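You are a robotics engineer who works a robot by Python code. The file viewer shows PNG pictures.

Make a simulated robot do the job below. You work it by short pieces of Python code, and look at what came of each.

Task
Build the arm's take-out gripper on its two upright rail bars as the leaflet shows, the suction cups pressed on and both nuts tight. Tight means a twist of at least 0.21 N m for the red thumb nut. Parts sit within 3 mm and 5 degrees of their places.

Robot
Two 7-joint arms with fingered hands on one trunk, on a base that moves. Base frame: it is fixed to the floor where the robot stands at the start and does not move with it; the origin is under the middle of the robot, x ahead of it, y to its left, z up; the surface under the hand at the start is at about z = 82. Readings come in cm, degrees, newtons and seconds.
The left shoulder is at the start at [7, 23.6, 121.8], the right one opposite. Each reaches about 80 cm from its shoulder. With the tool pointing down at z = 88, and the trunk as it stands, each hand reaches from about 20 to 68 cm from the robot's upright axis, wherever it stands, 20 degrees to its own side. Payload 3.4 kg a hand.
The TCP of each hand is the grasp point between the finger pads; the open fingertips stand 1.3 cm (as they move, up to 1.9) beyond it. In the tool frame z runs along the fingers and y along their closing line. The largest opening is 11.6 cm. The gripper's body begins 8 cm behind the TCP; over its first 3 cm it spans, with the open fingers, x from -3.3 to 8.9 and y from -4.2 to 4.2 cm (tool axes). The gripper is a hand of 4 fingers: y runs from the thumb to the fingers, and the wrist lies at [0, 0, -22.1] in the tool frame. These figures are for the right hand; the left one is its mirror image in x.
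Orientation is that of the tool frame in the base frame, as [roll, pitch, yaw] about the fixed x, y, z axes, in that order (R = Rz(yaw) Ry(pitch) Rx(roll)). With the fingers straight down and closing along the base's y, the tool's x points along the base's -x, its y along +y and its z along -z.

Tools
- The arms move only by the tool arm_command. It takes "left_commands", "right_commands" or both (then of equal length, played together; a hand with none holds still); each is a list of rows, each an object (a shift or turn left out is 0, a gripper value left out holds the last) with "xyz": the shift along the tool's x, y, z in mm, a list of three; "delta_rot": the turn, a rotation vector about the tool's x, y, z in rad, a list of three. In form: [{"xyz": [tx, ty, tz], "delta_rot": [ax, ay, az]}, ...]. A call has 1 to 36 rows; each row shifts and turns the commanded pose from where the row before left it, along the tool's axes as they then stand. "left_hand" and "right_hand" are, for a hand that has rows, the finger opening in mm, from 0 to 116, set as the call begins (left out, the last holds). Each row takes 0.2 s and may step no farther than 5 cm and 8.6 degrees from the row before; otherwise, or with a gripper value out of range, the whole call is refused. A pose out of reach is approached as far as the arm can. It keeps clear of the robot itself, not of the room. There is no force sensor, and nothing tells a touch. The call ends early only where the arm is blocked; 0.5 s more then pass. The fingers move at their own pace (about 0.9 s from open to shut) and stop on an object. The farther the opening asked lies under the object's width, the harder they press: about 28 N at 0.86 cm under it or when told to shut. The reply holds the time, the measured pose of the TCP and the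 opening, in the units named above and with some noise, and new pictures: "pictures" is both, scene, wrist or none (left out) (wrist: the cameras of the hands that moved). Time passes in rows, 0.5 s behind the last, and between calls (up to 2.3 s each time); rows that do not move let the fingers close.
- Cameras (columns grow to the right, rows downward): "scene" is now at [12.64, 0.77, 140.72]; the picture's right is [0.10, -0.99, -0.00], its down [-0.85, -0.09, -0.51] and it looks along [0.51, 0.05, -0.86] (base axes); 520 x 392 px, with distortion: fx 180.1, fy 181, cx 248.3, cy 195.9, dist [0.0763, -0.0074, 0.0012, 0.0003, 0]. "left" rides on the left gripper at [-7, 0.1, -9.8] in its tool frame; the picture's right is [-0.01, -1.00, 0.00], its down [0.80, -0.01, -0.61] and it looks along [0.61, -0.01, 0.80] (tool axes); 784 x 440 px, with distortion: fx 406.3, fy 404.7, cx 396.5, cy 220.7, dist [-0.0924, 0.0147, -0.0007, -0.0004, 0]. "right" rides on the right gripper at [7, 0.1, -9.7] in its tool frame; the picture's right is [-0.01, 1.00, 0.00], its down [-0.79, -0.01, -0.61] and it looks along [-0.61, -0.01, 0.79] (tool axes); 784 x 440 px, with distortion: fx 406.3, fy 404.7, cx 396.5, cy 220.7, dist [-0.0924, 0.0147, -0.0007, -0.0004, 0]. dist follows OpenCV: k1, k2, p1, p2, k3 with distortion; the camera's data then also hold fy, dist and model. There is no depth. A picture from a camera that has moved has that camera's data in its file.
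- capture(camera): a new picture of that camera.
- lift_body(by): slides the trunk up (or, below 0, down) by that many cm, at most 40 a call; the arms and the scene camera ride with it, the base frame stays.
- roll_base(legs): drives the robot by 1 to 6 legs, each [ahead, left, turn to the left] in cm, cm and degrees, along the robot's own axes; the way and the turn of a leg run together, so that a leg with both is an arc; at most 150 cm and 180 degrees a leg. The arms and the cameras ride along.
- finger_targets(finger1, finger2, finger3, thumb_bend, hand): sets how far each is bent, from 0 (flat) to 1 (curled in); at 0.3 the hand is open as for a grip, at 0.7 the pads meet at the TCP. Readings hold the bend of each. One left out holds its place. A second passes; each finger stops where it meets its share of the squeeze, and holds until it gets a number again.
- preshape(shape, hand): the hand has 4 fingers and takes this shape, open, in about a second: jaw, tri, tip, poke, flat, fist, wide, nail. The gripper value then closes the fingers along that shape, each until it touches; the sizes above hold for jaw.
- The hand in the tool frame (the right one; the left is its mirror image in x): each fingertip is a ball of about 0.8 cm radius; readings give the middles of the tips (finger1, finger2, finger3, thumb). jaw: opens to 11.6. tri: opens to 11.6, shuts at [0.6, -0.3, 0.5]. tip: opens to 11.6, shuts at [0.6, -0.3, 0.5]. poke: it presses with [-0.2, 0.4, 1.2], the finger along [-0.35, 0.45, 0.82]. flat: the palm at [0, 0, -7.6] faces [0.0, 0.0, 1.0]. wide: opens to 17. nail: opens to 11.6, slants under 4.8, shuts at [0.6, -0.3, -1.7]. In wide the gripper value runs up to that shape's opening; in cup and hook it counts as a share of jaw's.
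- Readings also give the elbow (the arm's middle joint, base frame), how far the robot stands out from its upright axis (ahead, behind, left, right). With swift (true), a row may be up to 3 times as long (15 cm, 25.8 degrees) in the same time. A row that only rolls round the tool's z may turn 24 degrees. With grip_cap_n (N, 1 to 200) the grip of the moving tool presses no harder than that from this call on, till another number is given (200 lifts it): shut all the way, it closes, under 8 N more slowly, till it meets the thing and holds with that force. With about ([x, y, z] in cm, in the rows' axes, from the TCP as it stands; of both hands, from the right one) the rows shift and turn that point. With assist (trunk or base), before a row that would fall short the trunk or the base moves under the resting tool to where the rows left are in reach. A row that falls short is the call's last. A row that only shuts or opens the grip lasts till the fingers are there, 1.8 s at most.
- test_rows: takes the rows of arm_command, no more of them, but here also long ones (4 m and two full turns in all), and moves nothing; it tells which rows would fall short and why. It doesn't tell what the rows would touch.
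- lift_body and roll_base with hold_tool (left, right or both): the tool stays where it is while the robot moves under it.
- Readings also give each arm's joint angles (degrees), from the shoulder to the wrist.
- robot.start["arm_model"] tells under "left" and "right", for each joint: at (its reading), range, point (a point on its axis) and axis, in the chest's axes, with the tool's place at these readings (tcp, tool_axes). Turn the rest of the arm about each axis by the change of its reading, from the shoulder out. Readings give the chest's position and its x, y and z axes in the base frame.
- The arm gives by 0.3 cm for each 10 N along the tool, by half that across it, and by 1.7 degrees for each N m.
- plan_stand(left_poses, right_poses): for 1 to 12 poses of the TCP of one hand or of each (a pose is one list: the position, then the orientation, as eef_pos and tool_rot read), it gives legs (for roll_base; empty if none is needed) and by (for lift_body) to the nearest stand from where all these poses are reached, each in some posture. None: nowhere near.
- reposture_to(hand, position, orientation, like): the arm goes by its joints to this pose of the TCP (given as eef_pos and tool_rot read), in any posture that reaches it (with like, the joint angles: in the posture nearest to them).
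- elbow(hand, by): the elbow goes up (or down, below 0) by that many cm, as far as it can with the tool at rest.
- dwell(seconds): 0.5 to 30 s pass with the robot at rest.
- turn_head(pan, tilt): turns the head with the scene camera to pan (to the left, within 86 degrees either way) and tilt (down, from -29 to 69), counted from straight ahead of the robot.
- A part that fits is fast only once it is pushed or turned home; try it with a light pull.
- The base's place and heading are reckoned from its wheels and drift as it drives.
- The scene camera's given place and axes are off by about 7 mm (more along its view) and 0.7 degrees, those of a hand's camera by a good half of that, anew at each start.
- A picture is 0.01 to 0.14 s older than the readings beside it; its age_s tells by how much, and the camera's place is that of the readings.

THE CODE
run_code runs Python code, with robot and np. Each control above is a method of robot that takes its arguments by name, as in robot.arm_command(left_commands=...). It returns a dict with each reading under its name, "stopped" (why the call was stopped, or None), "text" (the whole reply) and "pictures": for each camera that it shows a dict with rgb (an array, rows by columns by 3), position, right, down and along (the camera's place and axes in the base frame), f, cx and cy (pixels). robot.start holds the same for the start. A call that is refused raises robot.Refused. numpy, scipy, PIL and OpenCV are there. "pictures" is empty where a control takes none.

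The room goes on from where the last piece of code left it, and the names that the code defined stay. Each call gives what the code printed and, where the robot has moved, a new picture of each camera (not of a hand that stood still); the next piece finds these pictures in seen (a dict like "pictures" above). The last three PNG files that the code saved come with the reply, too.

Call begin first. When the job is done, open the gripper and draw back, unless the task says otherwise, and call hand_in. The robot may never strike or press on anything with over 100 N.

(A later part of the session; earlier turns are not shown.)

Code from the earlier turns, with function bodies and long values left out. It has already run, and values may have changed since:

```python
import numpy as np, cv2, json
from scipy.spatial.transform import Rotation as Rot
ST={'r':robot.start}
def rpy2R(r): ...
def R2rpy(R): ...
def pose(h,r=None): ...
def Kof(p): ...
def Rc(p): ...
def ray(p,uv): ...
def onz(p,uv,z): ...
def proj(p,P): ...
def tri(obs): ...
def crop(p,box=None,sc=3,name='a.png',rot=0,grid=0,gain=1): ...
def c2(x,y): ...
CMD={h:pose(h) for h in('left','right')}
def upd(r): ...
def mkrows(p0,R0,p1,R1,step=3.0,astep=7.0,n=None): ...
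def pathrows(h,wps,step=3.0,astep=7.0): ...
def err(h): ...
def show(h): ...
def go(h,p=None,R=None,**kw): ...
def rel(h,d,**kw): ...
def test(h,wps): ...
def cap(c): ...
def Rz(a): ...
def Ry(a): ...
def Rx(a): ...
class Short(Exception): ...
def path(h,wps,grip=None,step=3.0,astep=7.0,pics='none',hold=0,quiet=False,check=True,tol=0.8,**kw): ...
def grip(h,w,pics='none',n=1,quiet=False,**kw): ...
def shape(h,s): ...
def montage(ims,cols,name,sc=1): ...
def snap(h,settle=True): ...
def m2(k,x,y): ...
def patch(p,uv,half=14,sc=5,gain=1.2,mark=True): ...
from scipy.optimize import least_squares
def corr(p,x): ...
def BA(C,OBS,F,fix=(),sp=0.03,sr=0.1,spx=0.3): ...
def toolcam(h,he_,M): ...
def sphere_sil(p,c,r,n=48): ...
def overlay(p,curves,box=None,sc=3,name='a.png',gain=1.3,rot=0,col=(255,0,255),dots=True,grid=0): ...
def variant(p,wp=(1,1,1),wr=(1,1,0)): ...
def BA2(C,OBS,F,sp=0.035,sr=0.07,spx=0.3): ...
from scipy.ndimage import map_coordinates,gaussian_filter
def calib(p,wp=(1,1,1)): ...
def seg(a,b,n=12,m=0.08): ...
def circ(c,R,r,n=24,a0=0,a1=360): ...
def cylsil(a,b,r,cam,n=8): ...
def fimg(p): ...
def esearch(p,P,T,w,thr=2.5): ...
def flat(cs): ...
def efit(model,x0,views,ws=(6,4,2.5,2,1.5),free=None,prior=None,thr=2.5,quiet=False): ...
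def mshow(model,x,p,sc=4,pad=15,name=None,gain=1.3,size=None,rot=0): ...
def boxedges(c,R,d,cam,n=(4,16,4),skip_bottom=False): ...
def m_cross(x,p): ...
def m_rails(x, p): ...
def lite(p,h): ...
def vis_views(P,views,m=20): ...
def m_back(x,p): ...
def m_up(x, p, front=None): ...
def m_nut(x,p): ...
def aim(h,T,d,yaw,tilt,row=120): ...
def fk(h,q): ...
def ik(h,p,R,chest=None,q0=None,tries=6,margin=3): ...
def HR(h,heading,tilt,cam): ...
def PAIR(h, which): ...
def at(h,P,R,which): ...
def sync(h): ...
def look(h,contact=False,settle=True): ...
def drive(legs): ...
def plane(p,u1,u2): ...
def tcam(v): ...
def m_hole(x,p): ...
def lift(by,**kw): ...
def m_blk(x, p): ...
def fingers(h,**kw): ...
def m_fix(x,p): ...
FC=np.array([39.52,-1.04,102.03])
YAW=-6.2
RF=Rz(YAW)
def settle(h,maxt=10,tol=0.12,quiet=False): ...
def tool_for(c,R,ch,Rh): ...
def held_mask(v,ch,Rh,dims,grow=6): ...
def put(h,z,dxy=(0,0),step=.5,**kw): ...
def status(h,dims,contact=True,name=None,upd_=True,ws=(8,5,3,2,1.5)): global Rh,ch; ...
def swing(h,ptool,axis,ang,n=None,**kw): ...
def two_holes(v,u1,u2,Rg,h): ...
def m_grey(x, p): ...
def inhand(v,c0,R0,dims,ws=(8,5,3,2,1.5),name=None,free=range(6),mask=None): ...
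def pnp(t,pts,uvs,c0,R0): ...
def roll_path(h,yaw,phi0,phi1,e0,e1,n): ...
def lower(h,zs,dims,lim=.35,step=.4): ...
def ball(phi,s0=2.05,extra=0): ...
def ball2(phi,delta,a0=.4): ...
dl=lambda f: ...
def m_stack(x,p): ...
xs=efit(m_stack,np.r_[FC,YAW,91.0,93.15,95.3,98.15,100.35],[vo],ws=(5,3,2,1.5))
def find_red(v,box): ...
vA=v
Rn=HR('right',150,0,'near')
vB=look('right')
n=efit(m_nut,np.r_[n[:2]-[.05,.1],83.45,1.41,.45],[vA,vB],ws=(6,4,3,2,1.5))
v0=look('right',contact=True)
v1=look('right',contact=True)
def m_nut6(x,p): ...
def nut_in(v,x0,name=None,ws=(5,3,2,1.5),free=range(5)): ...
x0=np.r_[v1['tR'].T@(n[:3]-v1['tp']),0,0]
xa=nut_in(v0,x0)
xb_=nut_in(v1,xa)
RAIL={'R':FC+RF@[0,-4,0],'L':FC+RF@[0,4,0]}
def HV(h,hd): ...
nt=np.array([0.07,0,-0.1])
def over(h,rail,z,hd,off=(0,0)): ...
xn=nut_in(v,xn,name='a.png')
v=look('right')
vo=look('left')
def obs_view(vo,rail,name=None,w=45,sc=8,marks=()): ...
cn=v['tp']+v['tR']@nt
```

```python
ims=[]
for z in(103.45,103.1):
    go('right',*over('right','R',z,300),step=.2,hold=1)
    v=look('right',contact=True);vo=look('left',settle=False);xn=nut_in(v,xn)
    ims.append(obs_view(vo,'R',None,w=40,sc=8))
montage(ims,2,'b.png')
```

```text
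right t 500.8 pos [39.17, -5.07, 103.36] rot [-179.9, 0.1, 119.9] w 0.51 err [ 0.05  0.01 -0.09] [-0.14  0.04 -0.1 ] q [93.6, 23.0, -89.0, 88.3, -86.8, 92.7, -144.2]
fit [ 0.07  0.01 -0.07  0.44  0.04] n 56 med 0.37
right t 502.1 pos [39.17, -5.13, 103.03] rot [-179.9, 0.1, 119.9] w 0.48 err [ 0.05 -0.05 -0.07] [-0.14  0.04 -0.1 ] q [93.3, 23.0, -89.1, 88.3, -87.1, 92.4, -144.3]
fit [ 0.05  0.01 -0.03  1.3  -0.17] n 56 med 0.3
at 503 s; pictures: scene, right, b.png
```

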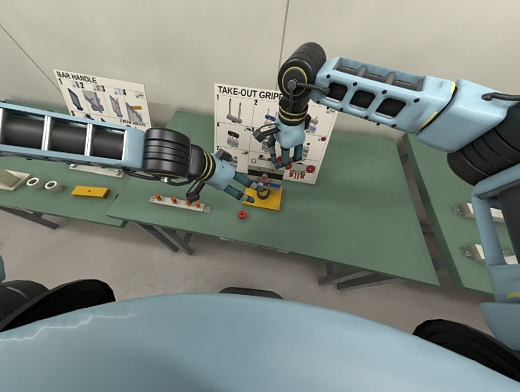

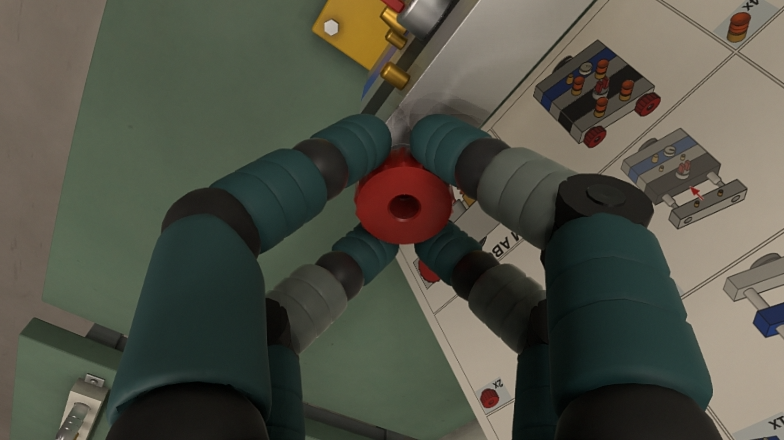

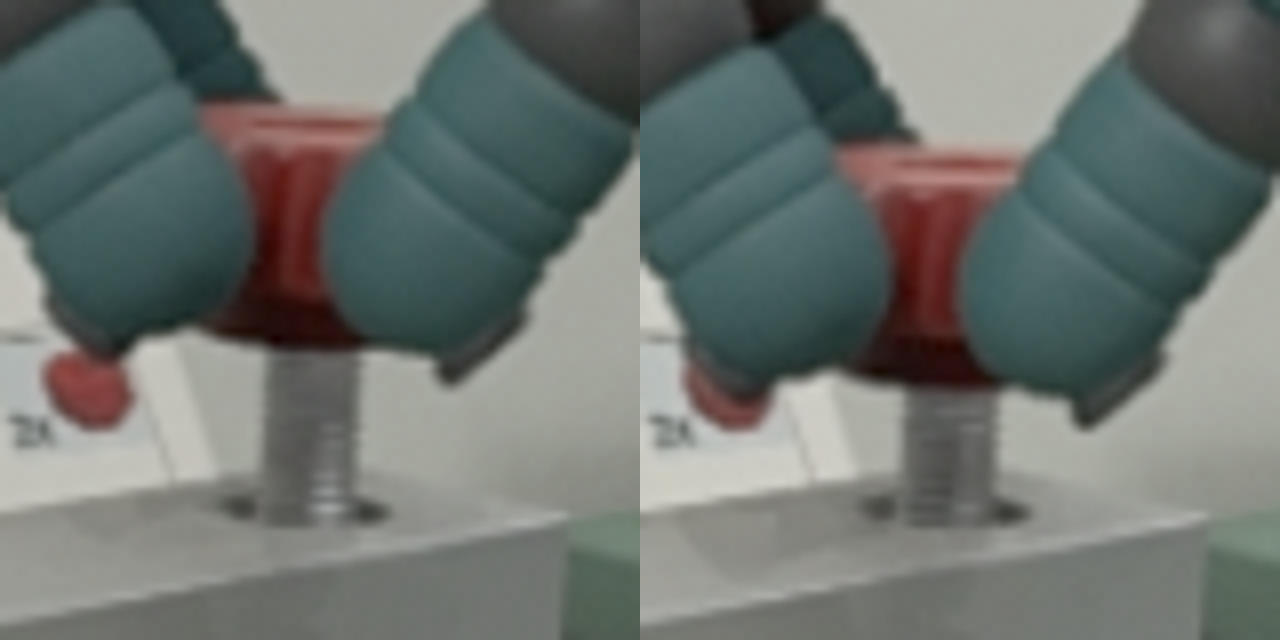

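```python
def nut_z(vo,rail):
    """height of the nut's top from its far rim in the observer picture"""
    c=RAIL[rail];d=c[:2]-vo['position'][:2];d/=np.linalg.norm(d);zs=np.arange(100.6,104.6,.02)
    sgn=1 if vo['position'][2]>103 else -1
    pr=0
    for lat in(-.15,0,.15):
        P=np.c_[np.tile(c[:2]+sgn*1.42*d+lat*np.array([-d[1],d[0]]),(len(zs),1)),zs];uv=proj(vo,P)
        I=vo['rgb'].astype(float);red=I[...,0]-I[...,1];pr=pr+map_coordinates(red,[uv[:,1],uv[:,0]],order=1)/3
    k=np.nonzero(pr>0.45*pr.max())[0]
    return round(zs[k[-1]],2)
print(nut_z(vo,'R'))
for z in(102.9,102.7):
    go('right',*over('right','R',z,300),step=.2,hold=1)
    v=look('right',contact=True);vo=look('left',settle=False);xn=nut_in(v,xn);print(z,nut_z(vo,'R'),ST['r']['right_fingertips'])
obs_view(vo,'R','b.png',w=40,sc=8)
```

```text
103.18
right t 503.6 pos [39.18, -5.16, 102.72] rot [-179.9, 0.1, 119.9] w 0.51 err [ 0.06 -0.08 -0.18] [-0.14  0.04 -0.1 ] q [93.0, 23.1, -89.3, 88.6, -87.3, 92.1, -144.2]
fit [ 0.06  0.01 -0.05  0.59 -0.29] n 56 med 0.32
102.9 102.96 [[1.94, 1.03, 0.47], [-1.87, 1.1, 0.46], [-1.89, -0.87, 0.52], [1.89, -1.09, 0.54]]
right t 504.8 pos [39.3, -5.02, 102.74] rot [-179.9, 0.1, 119.9] w 0.51 err [0.18 0.06 0.04] [-0.14  0.04 -0.1 ] q [92.8, 23.1, -90.0, 88.5, -87.6, 91.3, -144.3]
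fit [ 0.18 -0.01 -0.2   1.89  1.47] n 56 med 0.43
102.7 102.74 [[1.94, 1.03, 0.47], [-1.87, 1.1, 0.46], [-1.89, -0.87, 0.52], [1.89, -1.09, 0.54]]
at 505 s; pictures: scene, right, b.png
```

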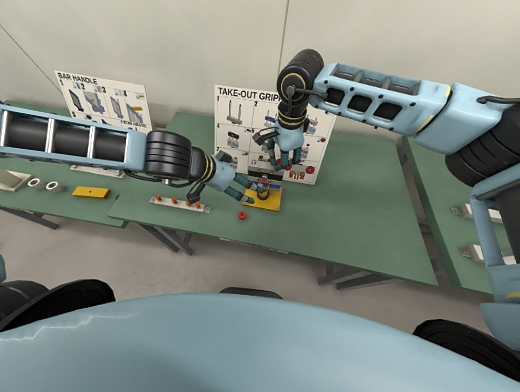

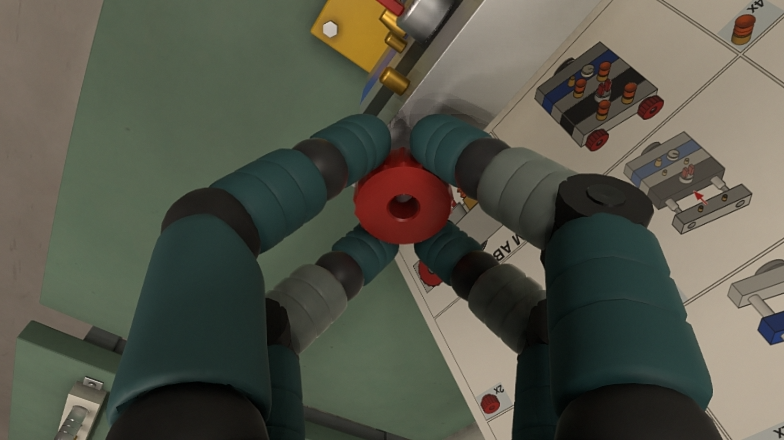

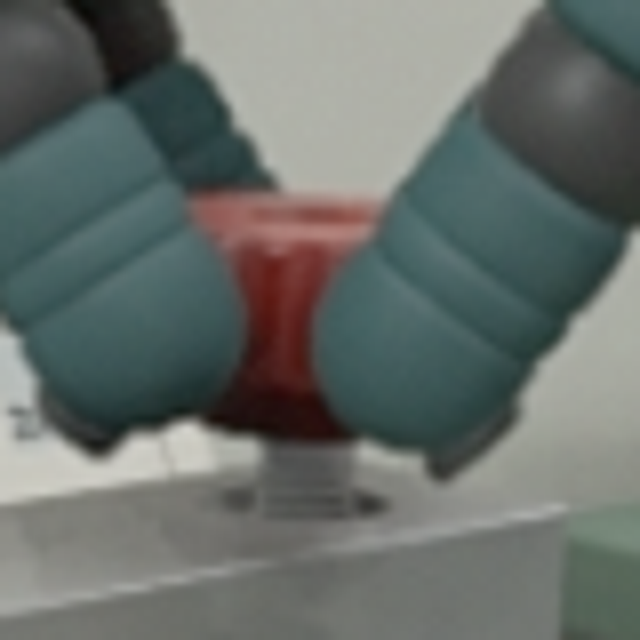

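```python
for z in(102.5,102.3):
    go('right',*over('right','R',z,300),step=.2,hold=1)
    v=look('right',contact=True);vo=look('left',settle=False);xn=nut_in(v,xn);zz=nut_z(vo,'R');print(z,zz,ST['r']['right_fingertips'])
    if zz>z+.17: break
obs_view(vo,'R','b.png',w=40,sc=8)
```

```text
right t 506.3 pos [39.28, -5.16, 102.54] rot [-179.9, 0.1, 119.9] w 0.46 err [ 0.16 -0.08  0.04] [-0.14  0.04 -0.1 ] q [92.6, 23.1, -90.1, 88.5, -87.7, 91.1, -144.3]
fit [ 0.29 -0.01 -0.33  2.03  2.36] n 56 med 0.37
102.5 102.52 [[1.94, 1.03, 0.47], [-1.91, 1.07, 0.41], [-1.89, -0.87, 0.52], [1.93, -1.25, 0.51]]
right t 507.4 pos [39.19, -5.15, 102.34] rot [-179.9, 0.1, 119.9] w 0.5 err [ 0.07 -0.07  0.04] [-0.14  0.04 -0.1 ] q [92.4, 23.1, -90.2, 88.5, -87.9, 90.9, -144.3]
fit [ 0.31  0.   -0.54  2.76  1.74] n 55 med 0.4
102.3 102.52 [[1.94, 1.03, 0.47], [-1.91, 1.07, 0.41], [-1.89, -0.87, 0.52], [1.93, -1.25, 0.51]]
at 508 s; pictures: scene, right, b.png
```

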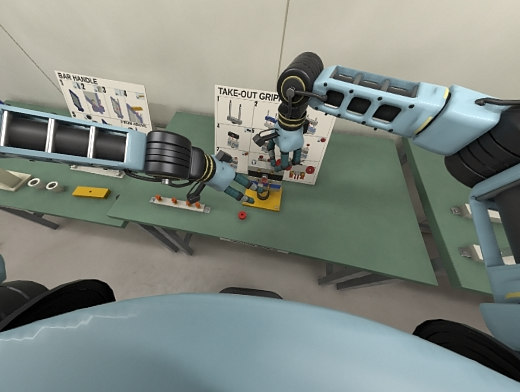

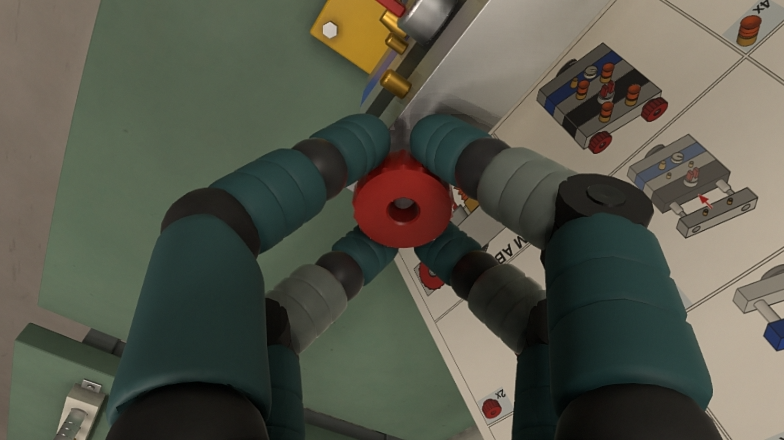

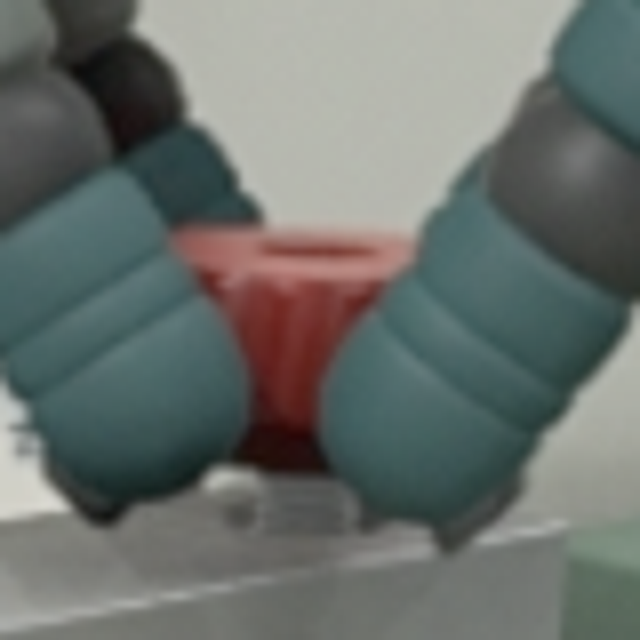

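```python
def roll(h,deg,step=12,dz=0,hold=0,**kw):
    """roll about the tool's z; deg>0 is clockwise seen from above when the tool points down"""
    n=int(np.ceil(abs(deg)/step));a=np.radians(deg/n)
    rows=[{'xyz':[0,0,float(-dz*10/n)],'delta_rot':[0,0,float(a)]} if dz else {'delta_rot':[0,0,float(a)]} for _ in range(n)]+[{'xyz':[0,0,0]}]*hold
    while rows:
        c_,rows=rows[:36],rows[36:];r=upd(robot.arm_command(**{h+'_commands':c_},**kw))
        if r.get('stopped'): sync(h);raise Short(r['stopped'])
    p,R=CMD[h];CMD[h]=(p-R[:,2]*dz,R@Rz(deg));e=err(h)
    print(h,'rolled',deg,'err',e[0],e[1],'q7',r[h+'_joint angles'][6],'tips y',np.array(r[h+'_fingertips'])[:,1])
    if np.linalg.norm(e[1])>4 or np.linalg.norm(e[0])>.8: sync(h);raise Short('roll fell short')
    return r
go('right',np.r_[RAIL['R'][:2],102.35],HV('right',300),step=.2)
ims=[]
for k in range(3):
    roll('right',100,step=10)
    v=look('right',contact=True);vo=look('left',settle=False);xn=nut_in(v,xn);print(nut_z(vo,'R'));ims.append(obs_view(vo,'R',None,w=32,sc=8))
montage(ims,3,'b.png')
```

```text
right t 508.4 pos [39.15, -5.16, 102.3] rot [-179.9, 0.1, 119.9] w 0.5 err [ 0.06 -0.14 -0.05] [-0.14  0.04 -0.1 ] q [92.4, 23.2, -90.3, 88.8, -87.9, 90.8, -144.2]
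right rolled 100 err [ 0.06 -0.14  0.01] [ 0.06  0.13 -0.1 ] q7 -44.6 tips y [ 1.03  1.21 -0.87 -1.26]
fit [ 0.05 -0.08 -0.22 -0.07  0.13] n 54 med 0.22
102.48
right rolled 100 err [ 0.06 -0.08  0.04] [-0.02  0.1   0.  ] q7 55.6 tips y [ 1.03  1.21 -0.96 -1.26]
fit [ 0.04 -0.   -0.17  0.22  0.15] n 51 med 0.21
Traceback (most recent call last):
  File "code86", line 17, in <module>
    v=look('right',contact=True);vo=look('left',settle=False);xn=nut_in(v,xn);print(nut_z(vo,'R'));ims.append(obs_view(vo,'R',None,w=32,sc=8))
                                                                                    ~~~~~^^^^^^^^
  File "code84", line 11, in nut_z
    return round(zs[k[-1]],2)
                    ~^^^^
IndexError: index -1 is out of bounds for axis 0 with size 0
at 515 s; pictures: scene, right
```

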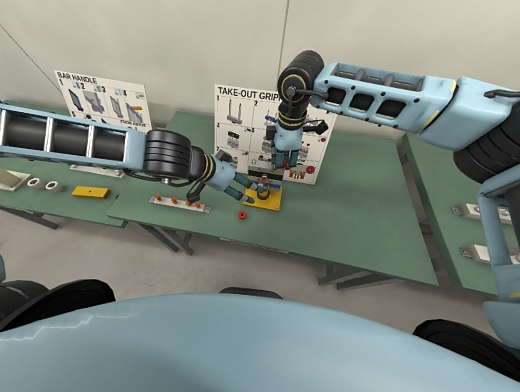

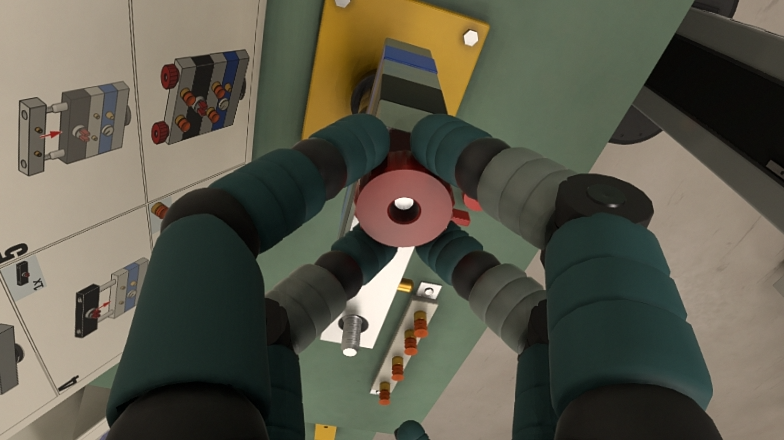

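```python
def nut_z(vo,rail):
    c=RAIL[rail];d=c[:2]-vo['position'][:2];d/=np.linalg.norm(d);zs=np.arange(100.6,104.6,.02);pr=0
    for lat in(-.15,0,.15):
        P=np.c_[np.tile(c[:2]+1.42*d+lat*np.array([-d[1],d[0]]),(len(zs),1)),zs];uv=proj(vo,P)
        I=vo['rgb'].astype(float);red=I[...,0]-I[...,1];pr=pr+map_coordinates(red,[uv[:,1],uv[:,0]],order=1)/3
    if pr.max()<15: return None
    k=np.nonzero(pr>0.45*pr.max())[0];return round(zs[k[-1]],2)
roll('right',100,step=10)
v=look('right',contact=True);xn=nut_in(v,xn)
grip('right',32);settle('right',quiet=True);print(ST['r']['right_fingertips'])
roll('right',-315,step=21,hold=1)
v=look('right');vo=look('left',settle=False);xn=nut_in(v,xn,name='a.png');print(nut_z(vo,'R'));obs_view(vo,'R','b.png',w=40,sc=8)
```

```text
right rolled 100 err [ 0.07 -0.15 -0.03] [-0.1  0.3  0.1] q7 155.3 tips y [ 1.03  1.21 -0.87 -1.13]
fit [ 0.22  0.09 -0.39  1.81  1.31] n 55 med 0.39
right w 3.01 bend [0.59, 0.59, 0.59, 0.6] tips [[1.76, 2.34, 0.47], [-1.9, 2.36, 0.5], [-1.89, -2.4, 0.5], [1.87, -2.35, 0.5]] err [-0.07 -0.12  0.07] [-0.1  0.3  0.1]
[[1.76, 2.34, 0.47], [-1.9, 2.36, 0.5], [-1.89, -2.4, 0.5], [1.87, -2.35, 0.5]]
right rolled -315 err [ 0.13 -0.06 -0.12] [-0.21  0.07  0.1 ] q7 -159.2 tips y [ 2.34  2.36 -2.4  -2.35]
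fit [ 0.26  0.06 -0.41  3.09  1.83] n 52 med 0.34
102.42
at 525 s; pictures: scene, right, a.png, b.png
```

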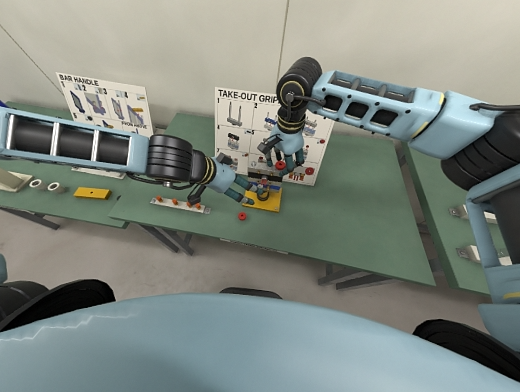

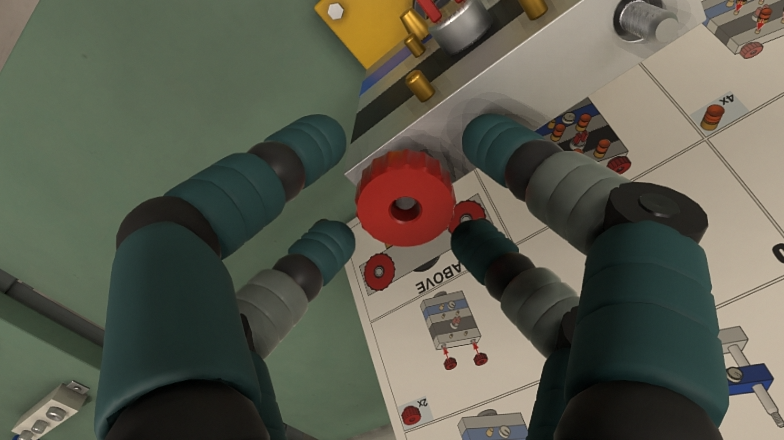

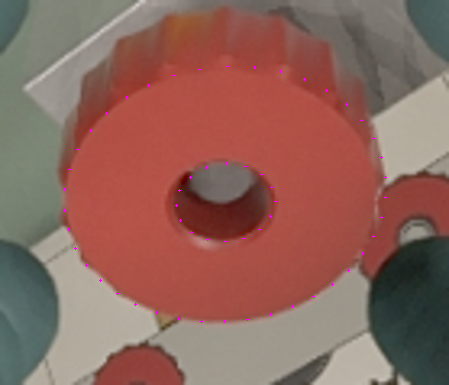

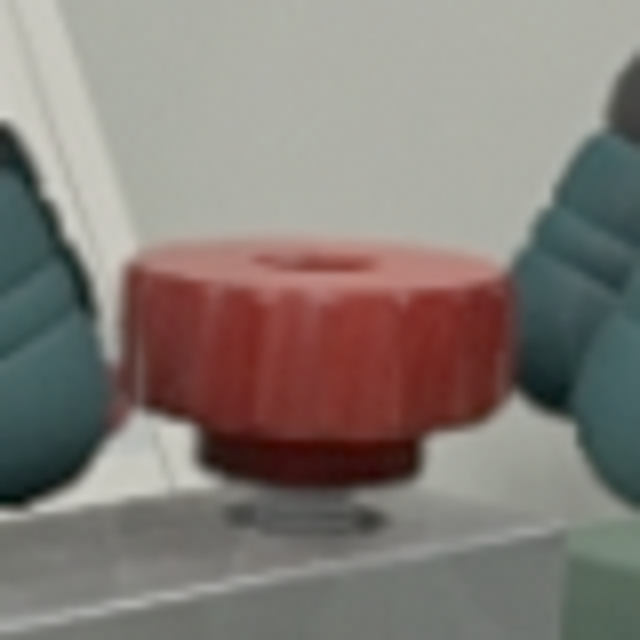

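```python
def stroke(h,rail,z,deg=315,w=5,cap=8,obs=None,back=True):
    p,R=CMD[h];go(h,np.r_[RAIL[rail][:2],z],R,step=.2,quiet=True,check=False)
    grip(h,w,grip_cap_n=cap,quiet=True);c=settle(h,maxt=5,quiet=True);print('  gripped',c[:,1])
    roll(h,deg,step=11,hold=1)
    grip(h,32,quiet=True);settle(h,maxt=4,quiet=True)
    if back: roll(h,-deg,step=22,hold=1)
    if obs:
        vo=look(obs);print('  nut top',nut_z(vo,rail));return vo
ims=[]
for z in(102.3,102.25,102.2):
    vo=stroke('right','R',z,obs='left');ims.append(obs_view(vo,'R',None,w=32,sc=8))
montage(ims,3,'b.png')
```

```text
gripped [ 0.85  0.83 -0.93 -0.65]
right rolled 315 err [-0.11 -0.09 -0.21] [0.03 0.1  0.08] q7 156.0 tips y [ 0.81  0.91 -0.82 -0.81]
right rolled -315 err [ 0.11 -0.01 -0.05] [ 0.03 -0.14  0.08] q7 -159.2 tips y [ 2.42  2.46 -2.44 -2.41]
  nut top 102.32
  gripped [ 1.05  0.85 -0.84 -1.03]
right rolled 315 err [ 0.02  0.01 -0.1 ] [-0.17  0.2   0.08] q7 155.6 tips y [ 0.81  1.02 -0.96 -0.86]
right rolled -315 err [-0.02  0.01  0.09] [-0.04  0.07  0.28] q7 -159.2 tips y [ 2.36  2.38 -2.45 -2.37]
  nut top 102.22
  gripped [ 0.97  0.85 -0.91 -0.84]
right rolled 315 err [ 0.03 -0.09 -0.09] [ 0.03 -0.    0.38] q7 155.5 tips y [ 0.88  0.92 -0.91 -0.84]
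right rolled -315 err [-0.04  0.03  0.05] [-0.04  0.07  0.38] q7 -159.2 tips y [ 2.35  2.34 -2.41 -2.42]
  nut top 102.1
at 577 s; pictures: scene, b.png
```

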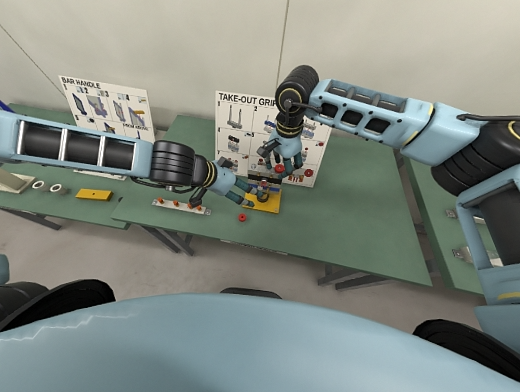

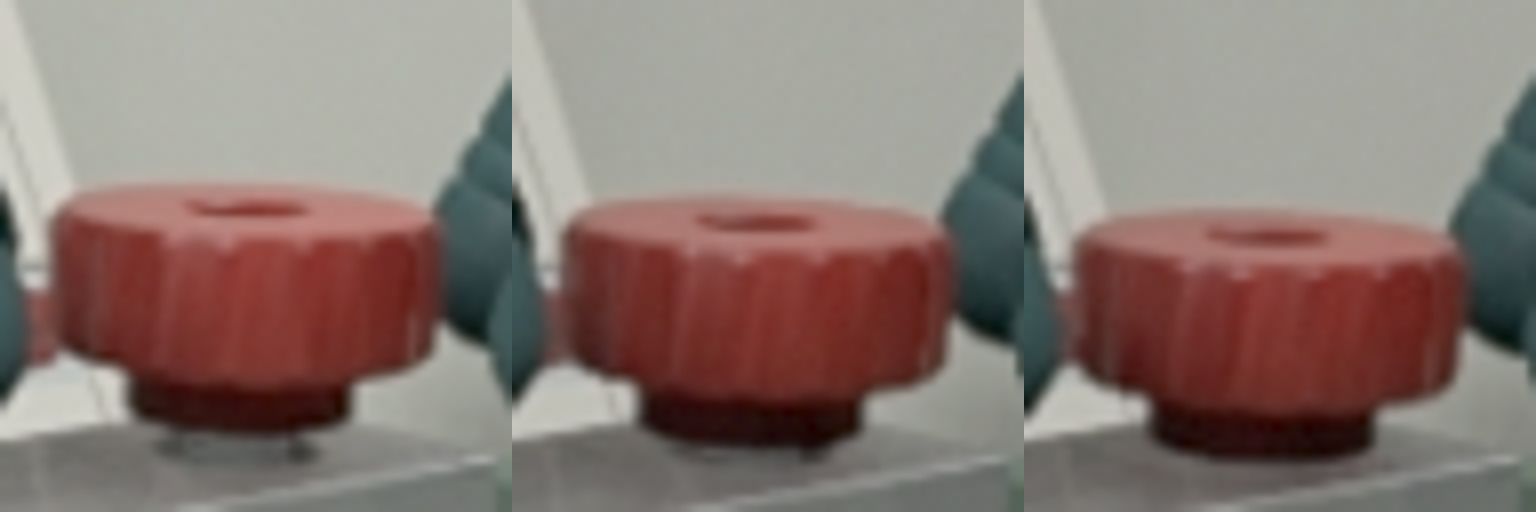

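```python
def unwrap(v,rail,ztop,r=1.45,span=70):
    """side of the nut, unrolled in world angle around the side that faces the camera"""
    c=RAIL[rail];d=v['position'][:2]-c[:2];a0=np.degrees(np.arctan2(d[1],d[0]))
    a=a0+np.arange(-span,span,.5);zs=ztop-np.arange(-.1,1.35,.02)
    P=np.stack([c[0]+r*np.cos(np.radians(a))[None]+0*zs[:,None],c[1]+r*np.sin(np.radians(a))[None]+0*zs[:,None],zs[:,None]+0*a[None]],-1)
    return a,zs,P
def tool_strip(v,xn,r=1.45,span=70):
    t=tcam(v);sg=1 if v['hand']=='right' else -1
    a=np.arange(-span,span,.5);dz=np.arange(-.1,1.3,.015)
    P=np.stack([xn[0]+sg*r*np.cos(np.radians(a))[None]+0*dz[:,None],xn[1]+sg*r*np.sin(np.radians(a))[None]+0*dz[:,None],xn[2]+dz[:,None]+0*a[None]],-1)
    uv=proj(t,P.reshape(-1,3)).reshape(P.shape[0],P.shape[1],2)
    im=np.stack([map_coordinates(v['rgb'][...,k].astype(float),[uv[...,1],uv[...,0]],order=3) for k in range(3)],-1)
    L=np.log(im[...,0]+5)[(dz>.15)&(dz<.85)].mean(0);L=L-gaussian_filter(L,25);w=np.hanning(len(a))
    ph=np.degrees(np.angle((L*w*np.exp(1j*np.radians(a)*16)).sum()))/16
    return np.clip(255*(np.clip(im,0,255)/255)**(1/1.8),0,255).astype(np.uint8),ph
def nut_phase(h,xn0):
    v=look(h);t=tcam(v);x=efit(m_nut6,np.r_[xn0[:3],0,0],[t],ws=(6,4,3,2,1.5),thr=1.5,free=(0,1,2),quiet=True)
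    im,ph=tool_strip(v,x);return v,x,im,ph
def turn(h,deg,w,cap,step=8):
    grip(h,w,grip_cap_n=cap,quiet=True);c=settle(h,maxt=5,quiet=True)
    roll(h,deg,step=step,hold=1)
    grip(h,32,quiet=True);settle(h,maxt=4,quiet=True)
go('right',np.r_[RAIL['R'][:2],102.17],step=.2,quiet=True)
v,xn,im,ph=nut_phase('right',[0.05,0,0.05]);strips=[im];print(xn,ph)
for k in range(6):
    turn('right',52,5,8)
    v,xn,im,ph2=nut_phase('right',xn);strips.append(im);d=(ph2-ph+11.25)%22.5-11.25;ph=ph2;print(k,xn[:3],'phase',round(ph,1),'slip mod 22.5',round(d,1),nut_z(look('left',settle=False),'R'))
    if abs(d)>4: break
montage(strips,1,'a.png',2)
```

```text
[-0.03  0.01  0.09  0.    0.  ] 3.281553977107015
right rolled 52 err [ 0.03 -0.04 -0.07] [-0.06 -0.11  0.14] q7 -107.1 tips y [ 0.78  0.9  -0.84 -0.83]
0 [-0.03  0.08  0.13] phase -11.2 slip mod 22.5 8.1 None
at 587 s; pictures: scene, right, a.png
```

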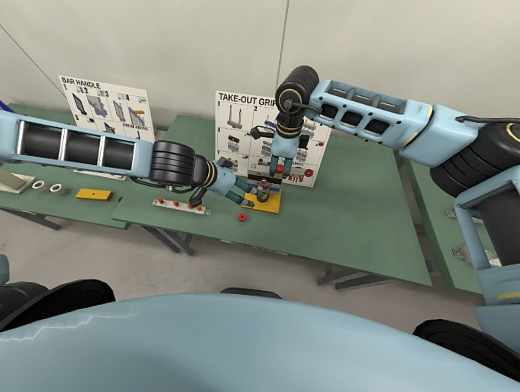

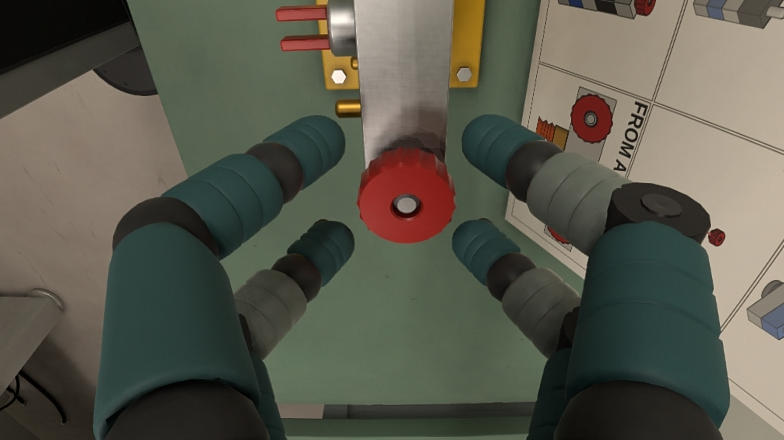

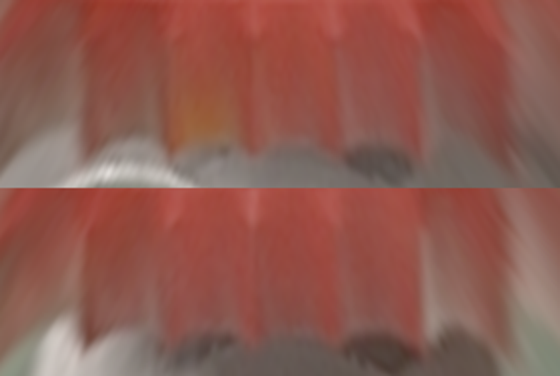

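```python
def ridge_phase(im):
    I=im[18:62].astype(float);g=np.linalg.norm(np.gradient(gaussian_filter(I,(1,1.5,0)),axis=1),axis=2).mean(0)
    a=np.arange(-70,70,.5);g=g/(gaussian_filter(g,30)+1e-6)-1;w=np.hanning(len(a))
    return np.degrees(np.angle((g*w*np.exp(1j*np.radians(a)*16)).sum()))/16
print([round(ridge_phase(s),1) for s in strips]);ph=ridge_phase(strips[-1]);strips=strips[-1:]
for k in range(5):
    turn('right',52,5,8)
    v,xn,im,_=nut_phase('right',xn);ph2=ridge_phase(im);strips.append(im);d=(ph2-ph+11.25)%22.5-11.25;ph=ph2;print(k,xn[:3],'phase',round(ph,1),'slip mod 22.5',round(d,1),nut_z(look('left',settle=False),'R'))
    if abs(d)>3.5: break
montage(strips,2,'a.png',2)
```

```text
[np.float64(-7.8), np.float64(-8.3)]
right rolled 52 err [ 0.07 -0.04 -0.06] [0.13 0.26 0.11] q7 -55.4 tips y [ 0.97  0.95 -0.85 -0.92]
0 [-0.  -0.   0.1] phase -3.9 slip mod 22.5 4.3 102.08
at 595 s; pictures: scene, right, a.png
```

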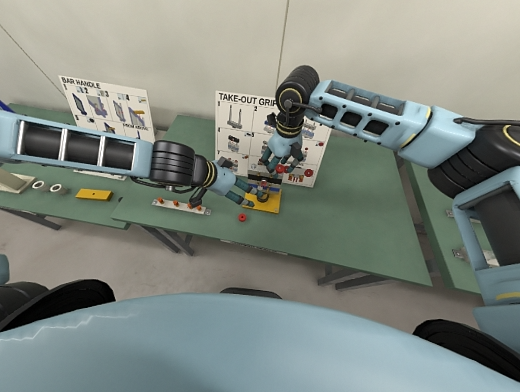

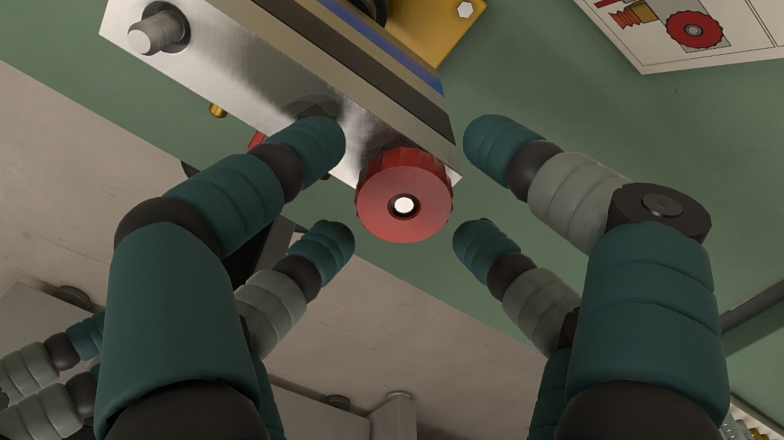

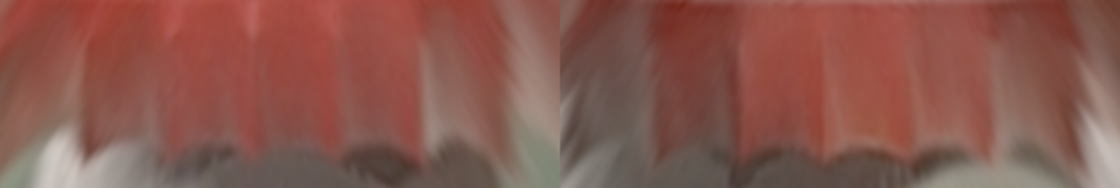

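```python
strips=strips[-1:]
def small(h,deg,w,cap,step=4):
    global xn,ph
    turn(h,deg,w,cap,step=step)
    v,xn,im,_=nut_phase(h,xn);ph2=ridge_phase(im);strips.append(im);d=(ph2-ph+11.25)%22.5-11.25;ph=ph2
    print('   hand turned',deg,'nut turned (mod 22.5)',round(deg+d,1),xn[:3]);return deg+d
for k in range(2): small('right',10,5,8)
montage(strips,1,'a.png',2)
```

```text
right rolled 10 err [ 0.1  -0.04 -0.03] [ 0.06 -0.06  0.09] q7 -45.4 tips y [ 0.83  0.89 -0.77 -0.88]
   hand turned 10 nut turned (mod 22.5) 13.2 [0.   0.   0.08]
right rolled 10 err [ 0.1  -0.02 -0.03] [ 0.    0.14 -0.01] q7 -35.4 tips y [ 0.94  0.99 -0.87 -0.91]
   hand turned 10 nut turned (mod 22.5) 9.7 [ 0.08 -0.06  0.1 ]
at 611 s; pictures: scene, right, a.png
```

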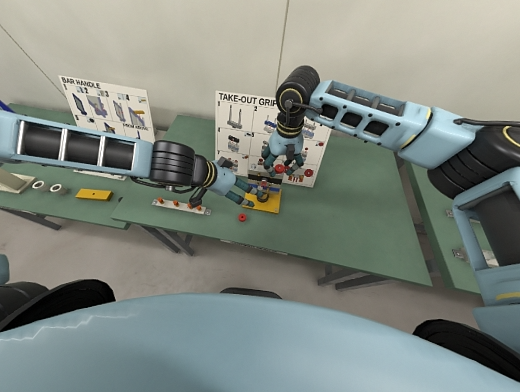

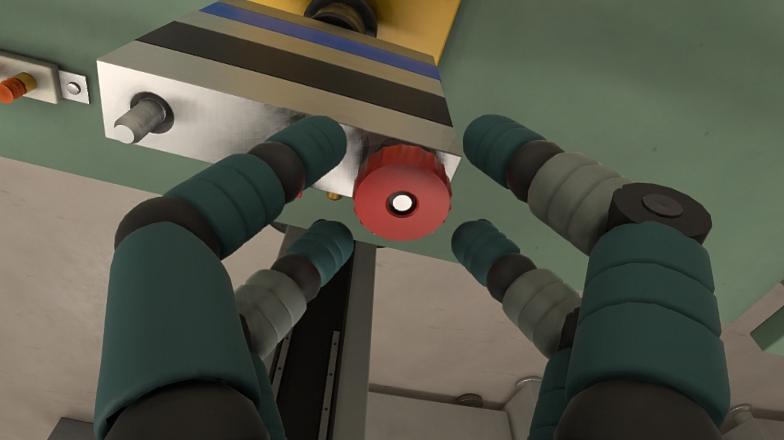

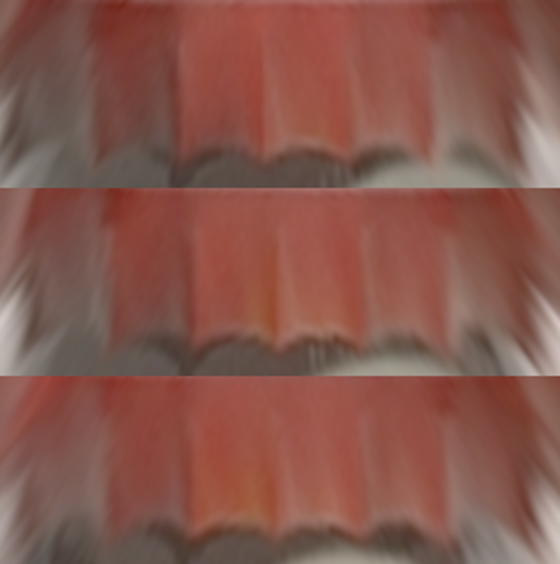

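```python
turn('right',170,5,8,step=8)
roll('right',-210,step=21,hold=1)
v,xn,im,_=nut_phase('right',xn);ph=ridge_phase(im);strips=[im]
print(nut_z(look('left',settle=False),'R'))
for k in range(2): small('right',10,5,8)
vo=look('left',settle=False);obs_view(vo,'R','b.png',w=32,sc=8)
montage(strips,1,'a.png',2)
```

```text
right rolled 170 err [ 0.1  -0.03  0.05] [0.01 0.01 0.4 ] q7 133.9 tips y [ 0.87  1.03 -0.67 -1.1 ]
right rolled -210 err [ 0.05 -0.09 -0.03] [-0.05  0.12  0.1 ] q7 -75.4 tips y [ 2.37  2.39 -2.38 -2.45]
102.08
right rolled 10 err [-0.01 -0.13  0.15] [-0.09 -0.1   0.59] q7 -65.9 tips y [ 1.01  0.97 -1.   -1.13]
   hand turned 10 nut turned (mod 22.5) -0.1 [ 0.04 -0.07  0.19]
right rolled 10 err [ 0.01 -0.1   0.09] [ 0.   -0.38  0.11] q7 -55.5 tips y [ 0.62  0.93 -0.78 -0.88]
   hand turned 10 nut turned (mod 22.5) -1.2 [-0.04 -0.03  0.09]
at 644 s; pictures: scene, right, b.png, a.png
```

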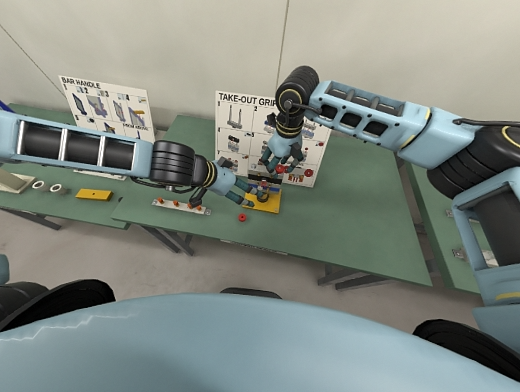

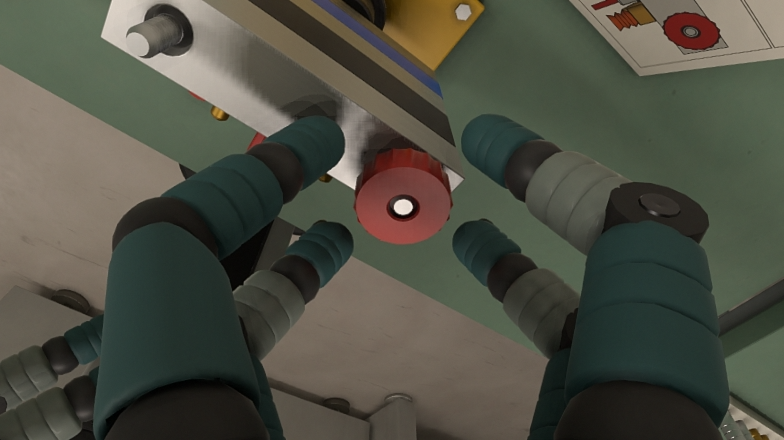

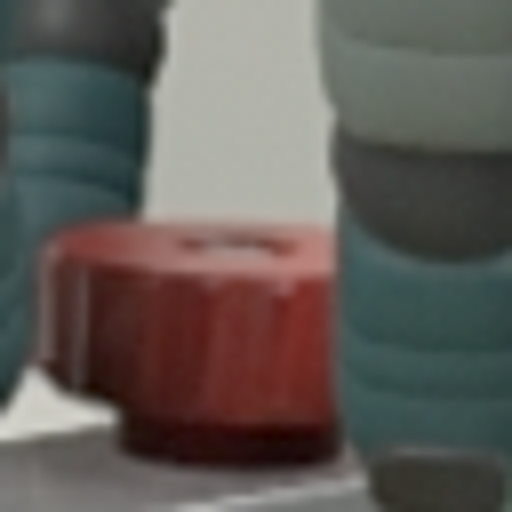

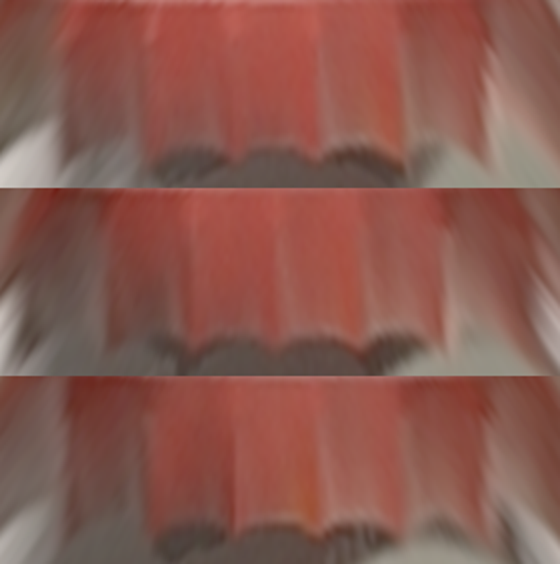

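```python
def vis_rot(va,vb):
    """turn about the tool's z between two hand pictures, from far features"""
    ga,gb=[cv2.cvtColor(x['rgb'],cv2.COLOR_RGB2GRAY) for x in(va,vb)]
    m=np.zeros_like(ga);m[:105]=255;m[255:,285:525]=255;m[:,:75]=255;m[:,745:]=255;m[:180,:200]=255;m[:165,620:]=255
    p=cv2.goodFeaturesToTrack(ga,250,.004,6,mask=m);q,st,_=cv2.calcOpticalFlowPyrLK(ga,gb,p,None,winSize=(15,15),maxLevel=2)
    p=p[st[:,0]==1,0];q=q[st[:,0]==1,0];t=tcam(va)
    A=np.array([ray(t,u)[1] for u in p]);B=np.array([ray(t,u)[1] for u in q])
    # depth guess: stack top, else table, else far
    dep=[]
    for u in p:
        o,d=ray(va,u);D=100
        for z in np.arange(100.5,89,-1.):
            P=RF.T@(o+d*(z-o[2])/d[2]-FC)
            if abs(P[0])<1.6 and abs(P[1])<5.8: D=(z-o[2])/d[2];break
        else:
            if d[2]<-.1:
                s_=(82-o[2])/d[2]
                if (o+d*s_)[0]>21: D=s_
        dep.append(D)
    X=t['position']+A*np.array(dep)[:,None]
    def f(x):
        Y=(X-x[3:])@Rot.from_rotvec(x[:3]).as_matrix()-t['position'];return np.r_[((Y/np.linalg.norm(Y,axis=1)[:,None]-B)*406).ravel(),x[3:]/.1]
    s=least_squares(f,np.zeros(6),loss='cauchy',f_scale=.2);return np.degrees(s.x[:3]),s.x[3:],len(p)
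def tighten(h,deg,w,cap,step=4):
    global xn,ph
    grip(h,w,grip_cap_n=cap,quiet=True);c=settle(h,maxt=5,quiet=True)
    r=roll(h,deg,step=step);va=calib(snap(h,False));q0=r[h+'_joint angles'][6]
    grip(h,32,quiet=True);settle(h,maxt=4,quiet=True)
    v,xn,im,_=nut_phase(h,xn);q1=ST['r'][h+'_joint angles'][6]
    ph2=ridge_phase(im);strips.append(im);d=(ph2-ph+deg+11.25)%22.5-11.25;ph=ph2
    vr_=vis_rot(va,v)
    print('  q7 springs',round(q1-q0,2),'camera turn',vr_[0],vr_[1],vr_[2],'=> about %.2f N m'%(vr_[0][2]/1.7),'; nut moved (mod 22.5)',round(d,1));return va
strips=strips[-1:]
va=tighten('right',30,0,14)
va=tighten('right',30,0,30)
montage(strips,1,'a.png',1.5);crop(va,(270,90,540,300),3,'b.png',gain=1.5)
```

```text
right rolled 30 err [-0.01 -0.09 -0.12] [-0.02 -0.25  0.52] q7 -25.6 tips y [ 0.27  0.47 -0.38 -0.23]
  q7 springs 0.2 camera turn [ 0.05 -0.08  0.35] [-0.05 -0.05 -0.08] 149 => about 0.20 N m ; nut moved (mod 22.5) -7.4
right rolled 30 err [-0.24 -0.37  0.19] [0.21 0.01 0.2 ] q7 4.2 tips y [ 1.05  0.88 -0.03 -0.1 ]
STOPPED: stopped in row 1 (right hand): the arm was blocked; the commanded pose is now the measured one
  q7 springs 1.0 camera turn [-1.88 -0.07  0.37] [ 0.04  1.7  -0.49] 142 => about 0.22 N m ; nut moved (mod 22.5) -1.1
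at 672 s; pictures: scene, right, a.png, b.png
```

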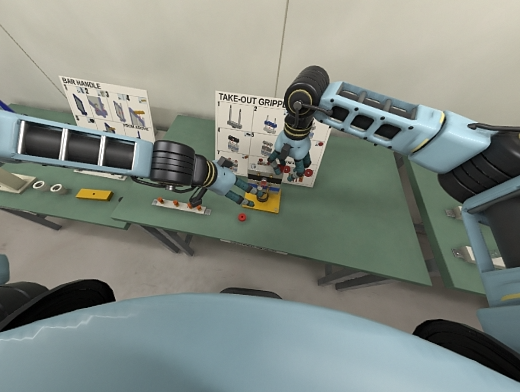

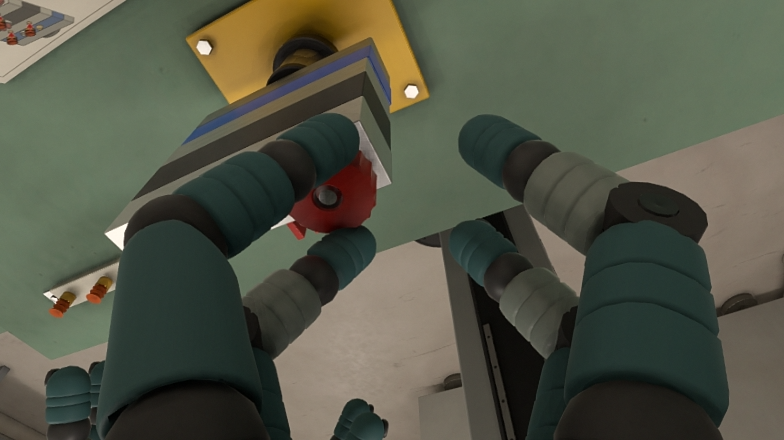

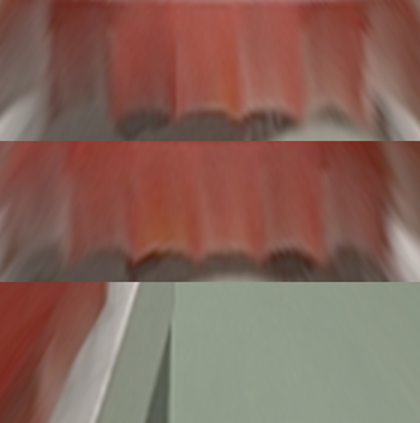

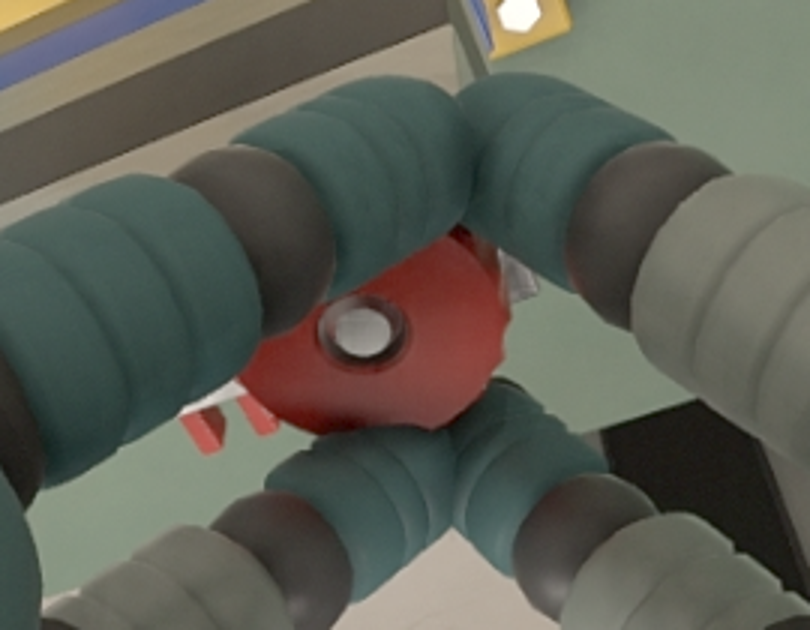

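```python
sync('right');show('right');print(ST['r']['right_fingertips'],ST['r']['right_bend'])
tp,tR=pose('right');print('nut in tool',tR.T@(np.r_[RAIL['R'][:2],101.5]-tp))
fingers('right',finger3=0.42);settle('right',quiet=True);print(ST['r']['right_fingertips']);show('right')
v=look('right',contact=True)
```

```text
right t 672.2 pos [38.04, -7.05, 102.56] rot [179.0, 0.2, -29.2] w 2.82 err [0. 0. 0.] [0. 0. 0.] q [84.0, 26.7, -82.8, 93.1, -95.0, 95.8, 5.2]
[[1.95, 2.3, 0.38], [-1.92, 2.32, 0.54], [-1.95, -1.65, 0.25], [1.9, -2.04, 0.42]] [0.6, 0.6, 0.64, 0.61]
nut in tool [-0.07 -2.3   1.02]
right bend [0.6, 0.6, 0.61, 0.6] tips [[1.95, 2.3, 0.38], [-1.92, 2.32, 0.54], [-1.89, -2.26, 0.33], [2.0, -2.23, 0.39]] w 2.95
[[1.95, 2.3, 0.38], [-1.92, 2.32, 0.54], [-1.89, -2.26, 0.33], [2.0, -2.23, 0.39]]
right t 674.7 pos [37.89, -7.27, 102.58] rot [179.0, 0.2, -28.8] w 2.98 err [-0.15 -0.22  0.02] [-0.   0.   0.4] q [84.0, 26.8, -82.8, 93.2, -95.0, 95.8, 5.0]
at 675 s; pictures: scene
```

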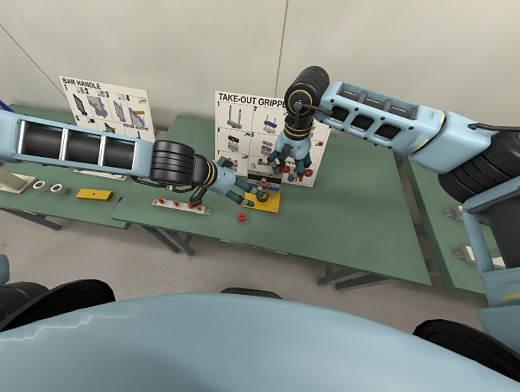

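```python
fingers('right',finger3=0.6)
rel('right',[0,0,1.5],step=.15)
grip('right',36,grip_cap_n=14);settle('right',quiet=True);print(ST['r']['right_fingertips'])
go('right',np.r_[RAIL['R'][:2],103.6],HV('right',200),step=.5)
v=look('right');vo=look('left',settle=False);print(nut_z(vo,'R'))
xs=efit(m_stack,np.r_[FC,YAW,xs[4:]],[vo],ws=(3,2,1.5))
obs_view(vo,'R','b.png',w=40,sc=8)
```

```text
right bend [0.6, 0.6, 0.62, 0.61] tips [[1.95, 2.3, 0.38], [-1.92, 2.32, 0.54], [-1.95, -2.03, 0.32], [1.82, -1.9, 0.45]] w 2.83
right t 678.7 pos [38.21, -7.04, 103.92] rot [179.0, 0.1, -29.3] w 3.18 err [ 0.17  0.01 -0.14] [-0.05 -0.09 -0.1 ] q [85.3, 26.4, -81.8, 92.9, -93.9, 97.1, 5.4]
right w 3.56 bend [0.58, 0.58, 0.58, 0.58] tips [[1.88, 2.57, 0.55], [-1.87, 2.57, 0.56], [-1.85, -2.56, 0.49], [1.79, -2.58, 0.49]] err [ 0.16  0.04 -0.11] [-0.05 -0.09 -0.1 ]
[[1.88, 2.57, 0.55], [-1.87, 2.57, 0.56], [-1.85, -2.56, 0.49], [1.79, -2.58, 0.49]]
right t 683.2 pos [39.21, -4.88, 103.45] rot [179.9, 0.0, 20.1] w 3.54 err [ 0.12  0.14 -0.15] [-0.09 -0.03  0.1 ] q [85.7, 22.4, -83.0, 88.4, -94.3, 95.2, -44.4]
101.76
fit [ 39.57  -1.02 102.07  -6.14  91.1   93.2   95.46  98.41 100.55] n 166 med 0.3
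at 684 s; pictures: scene, right, b.png
```

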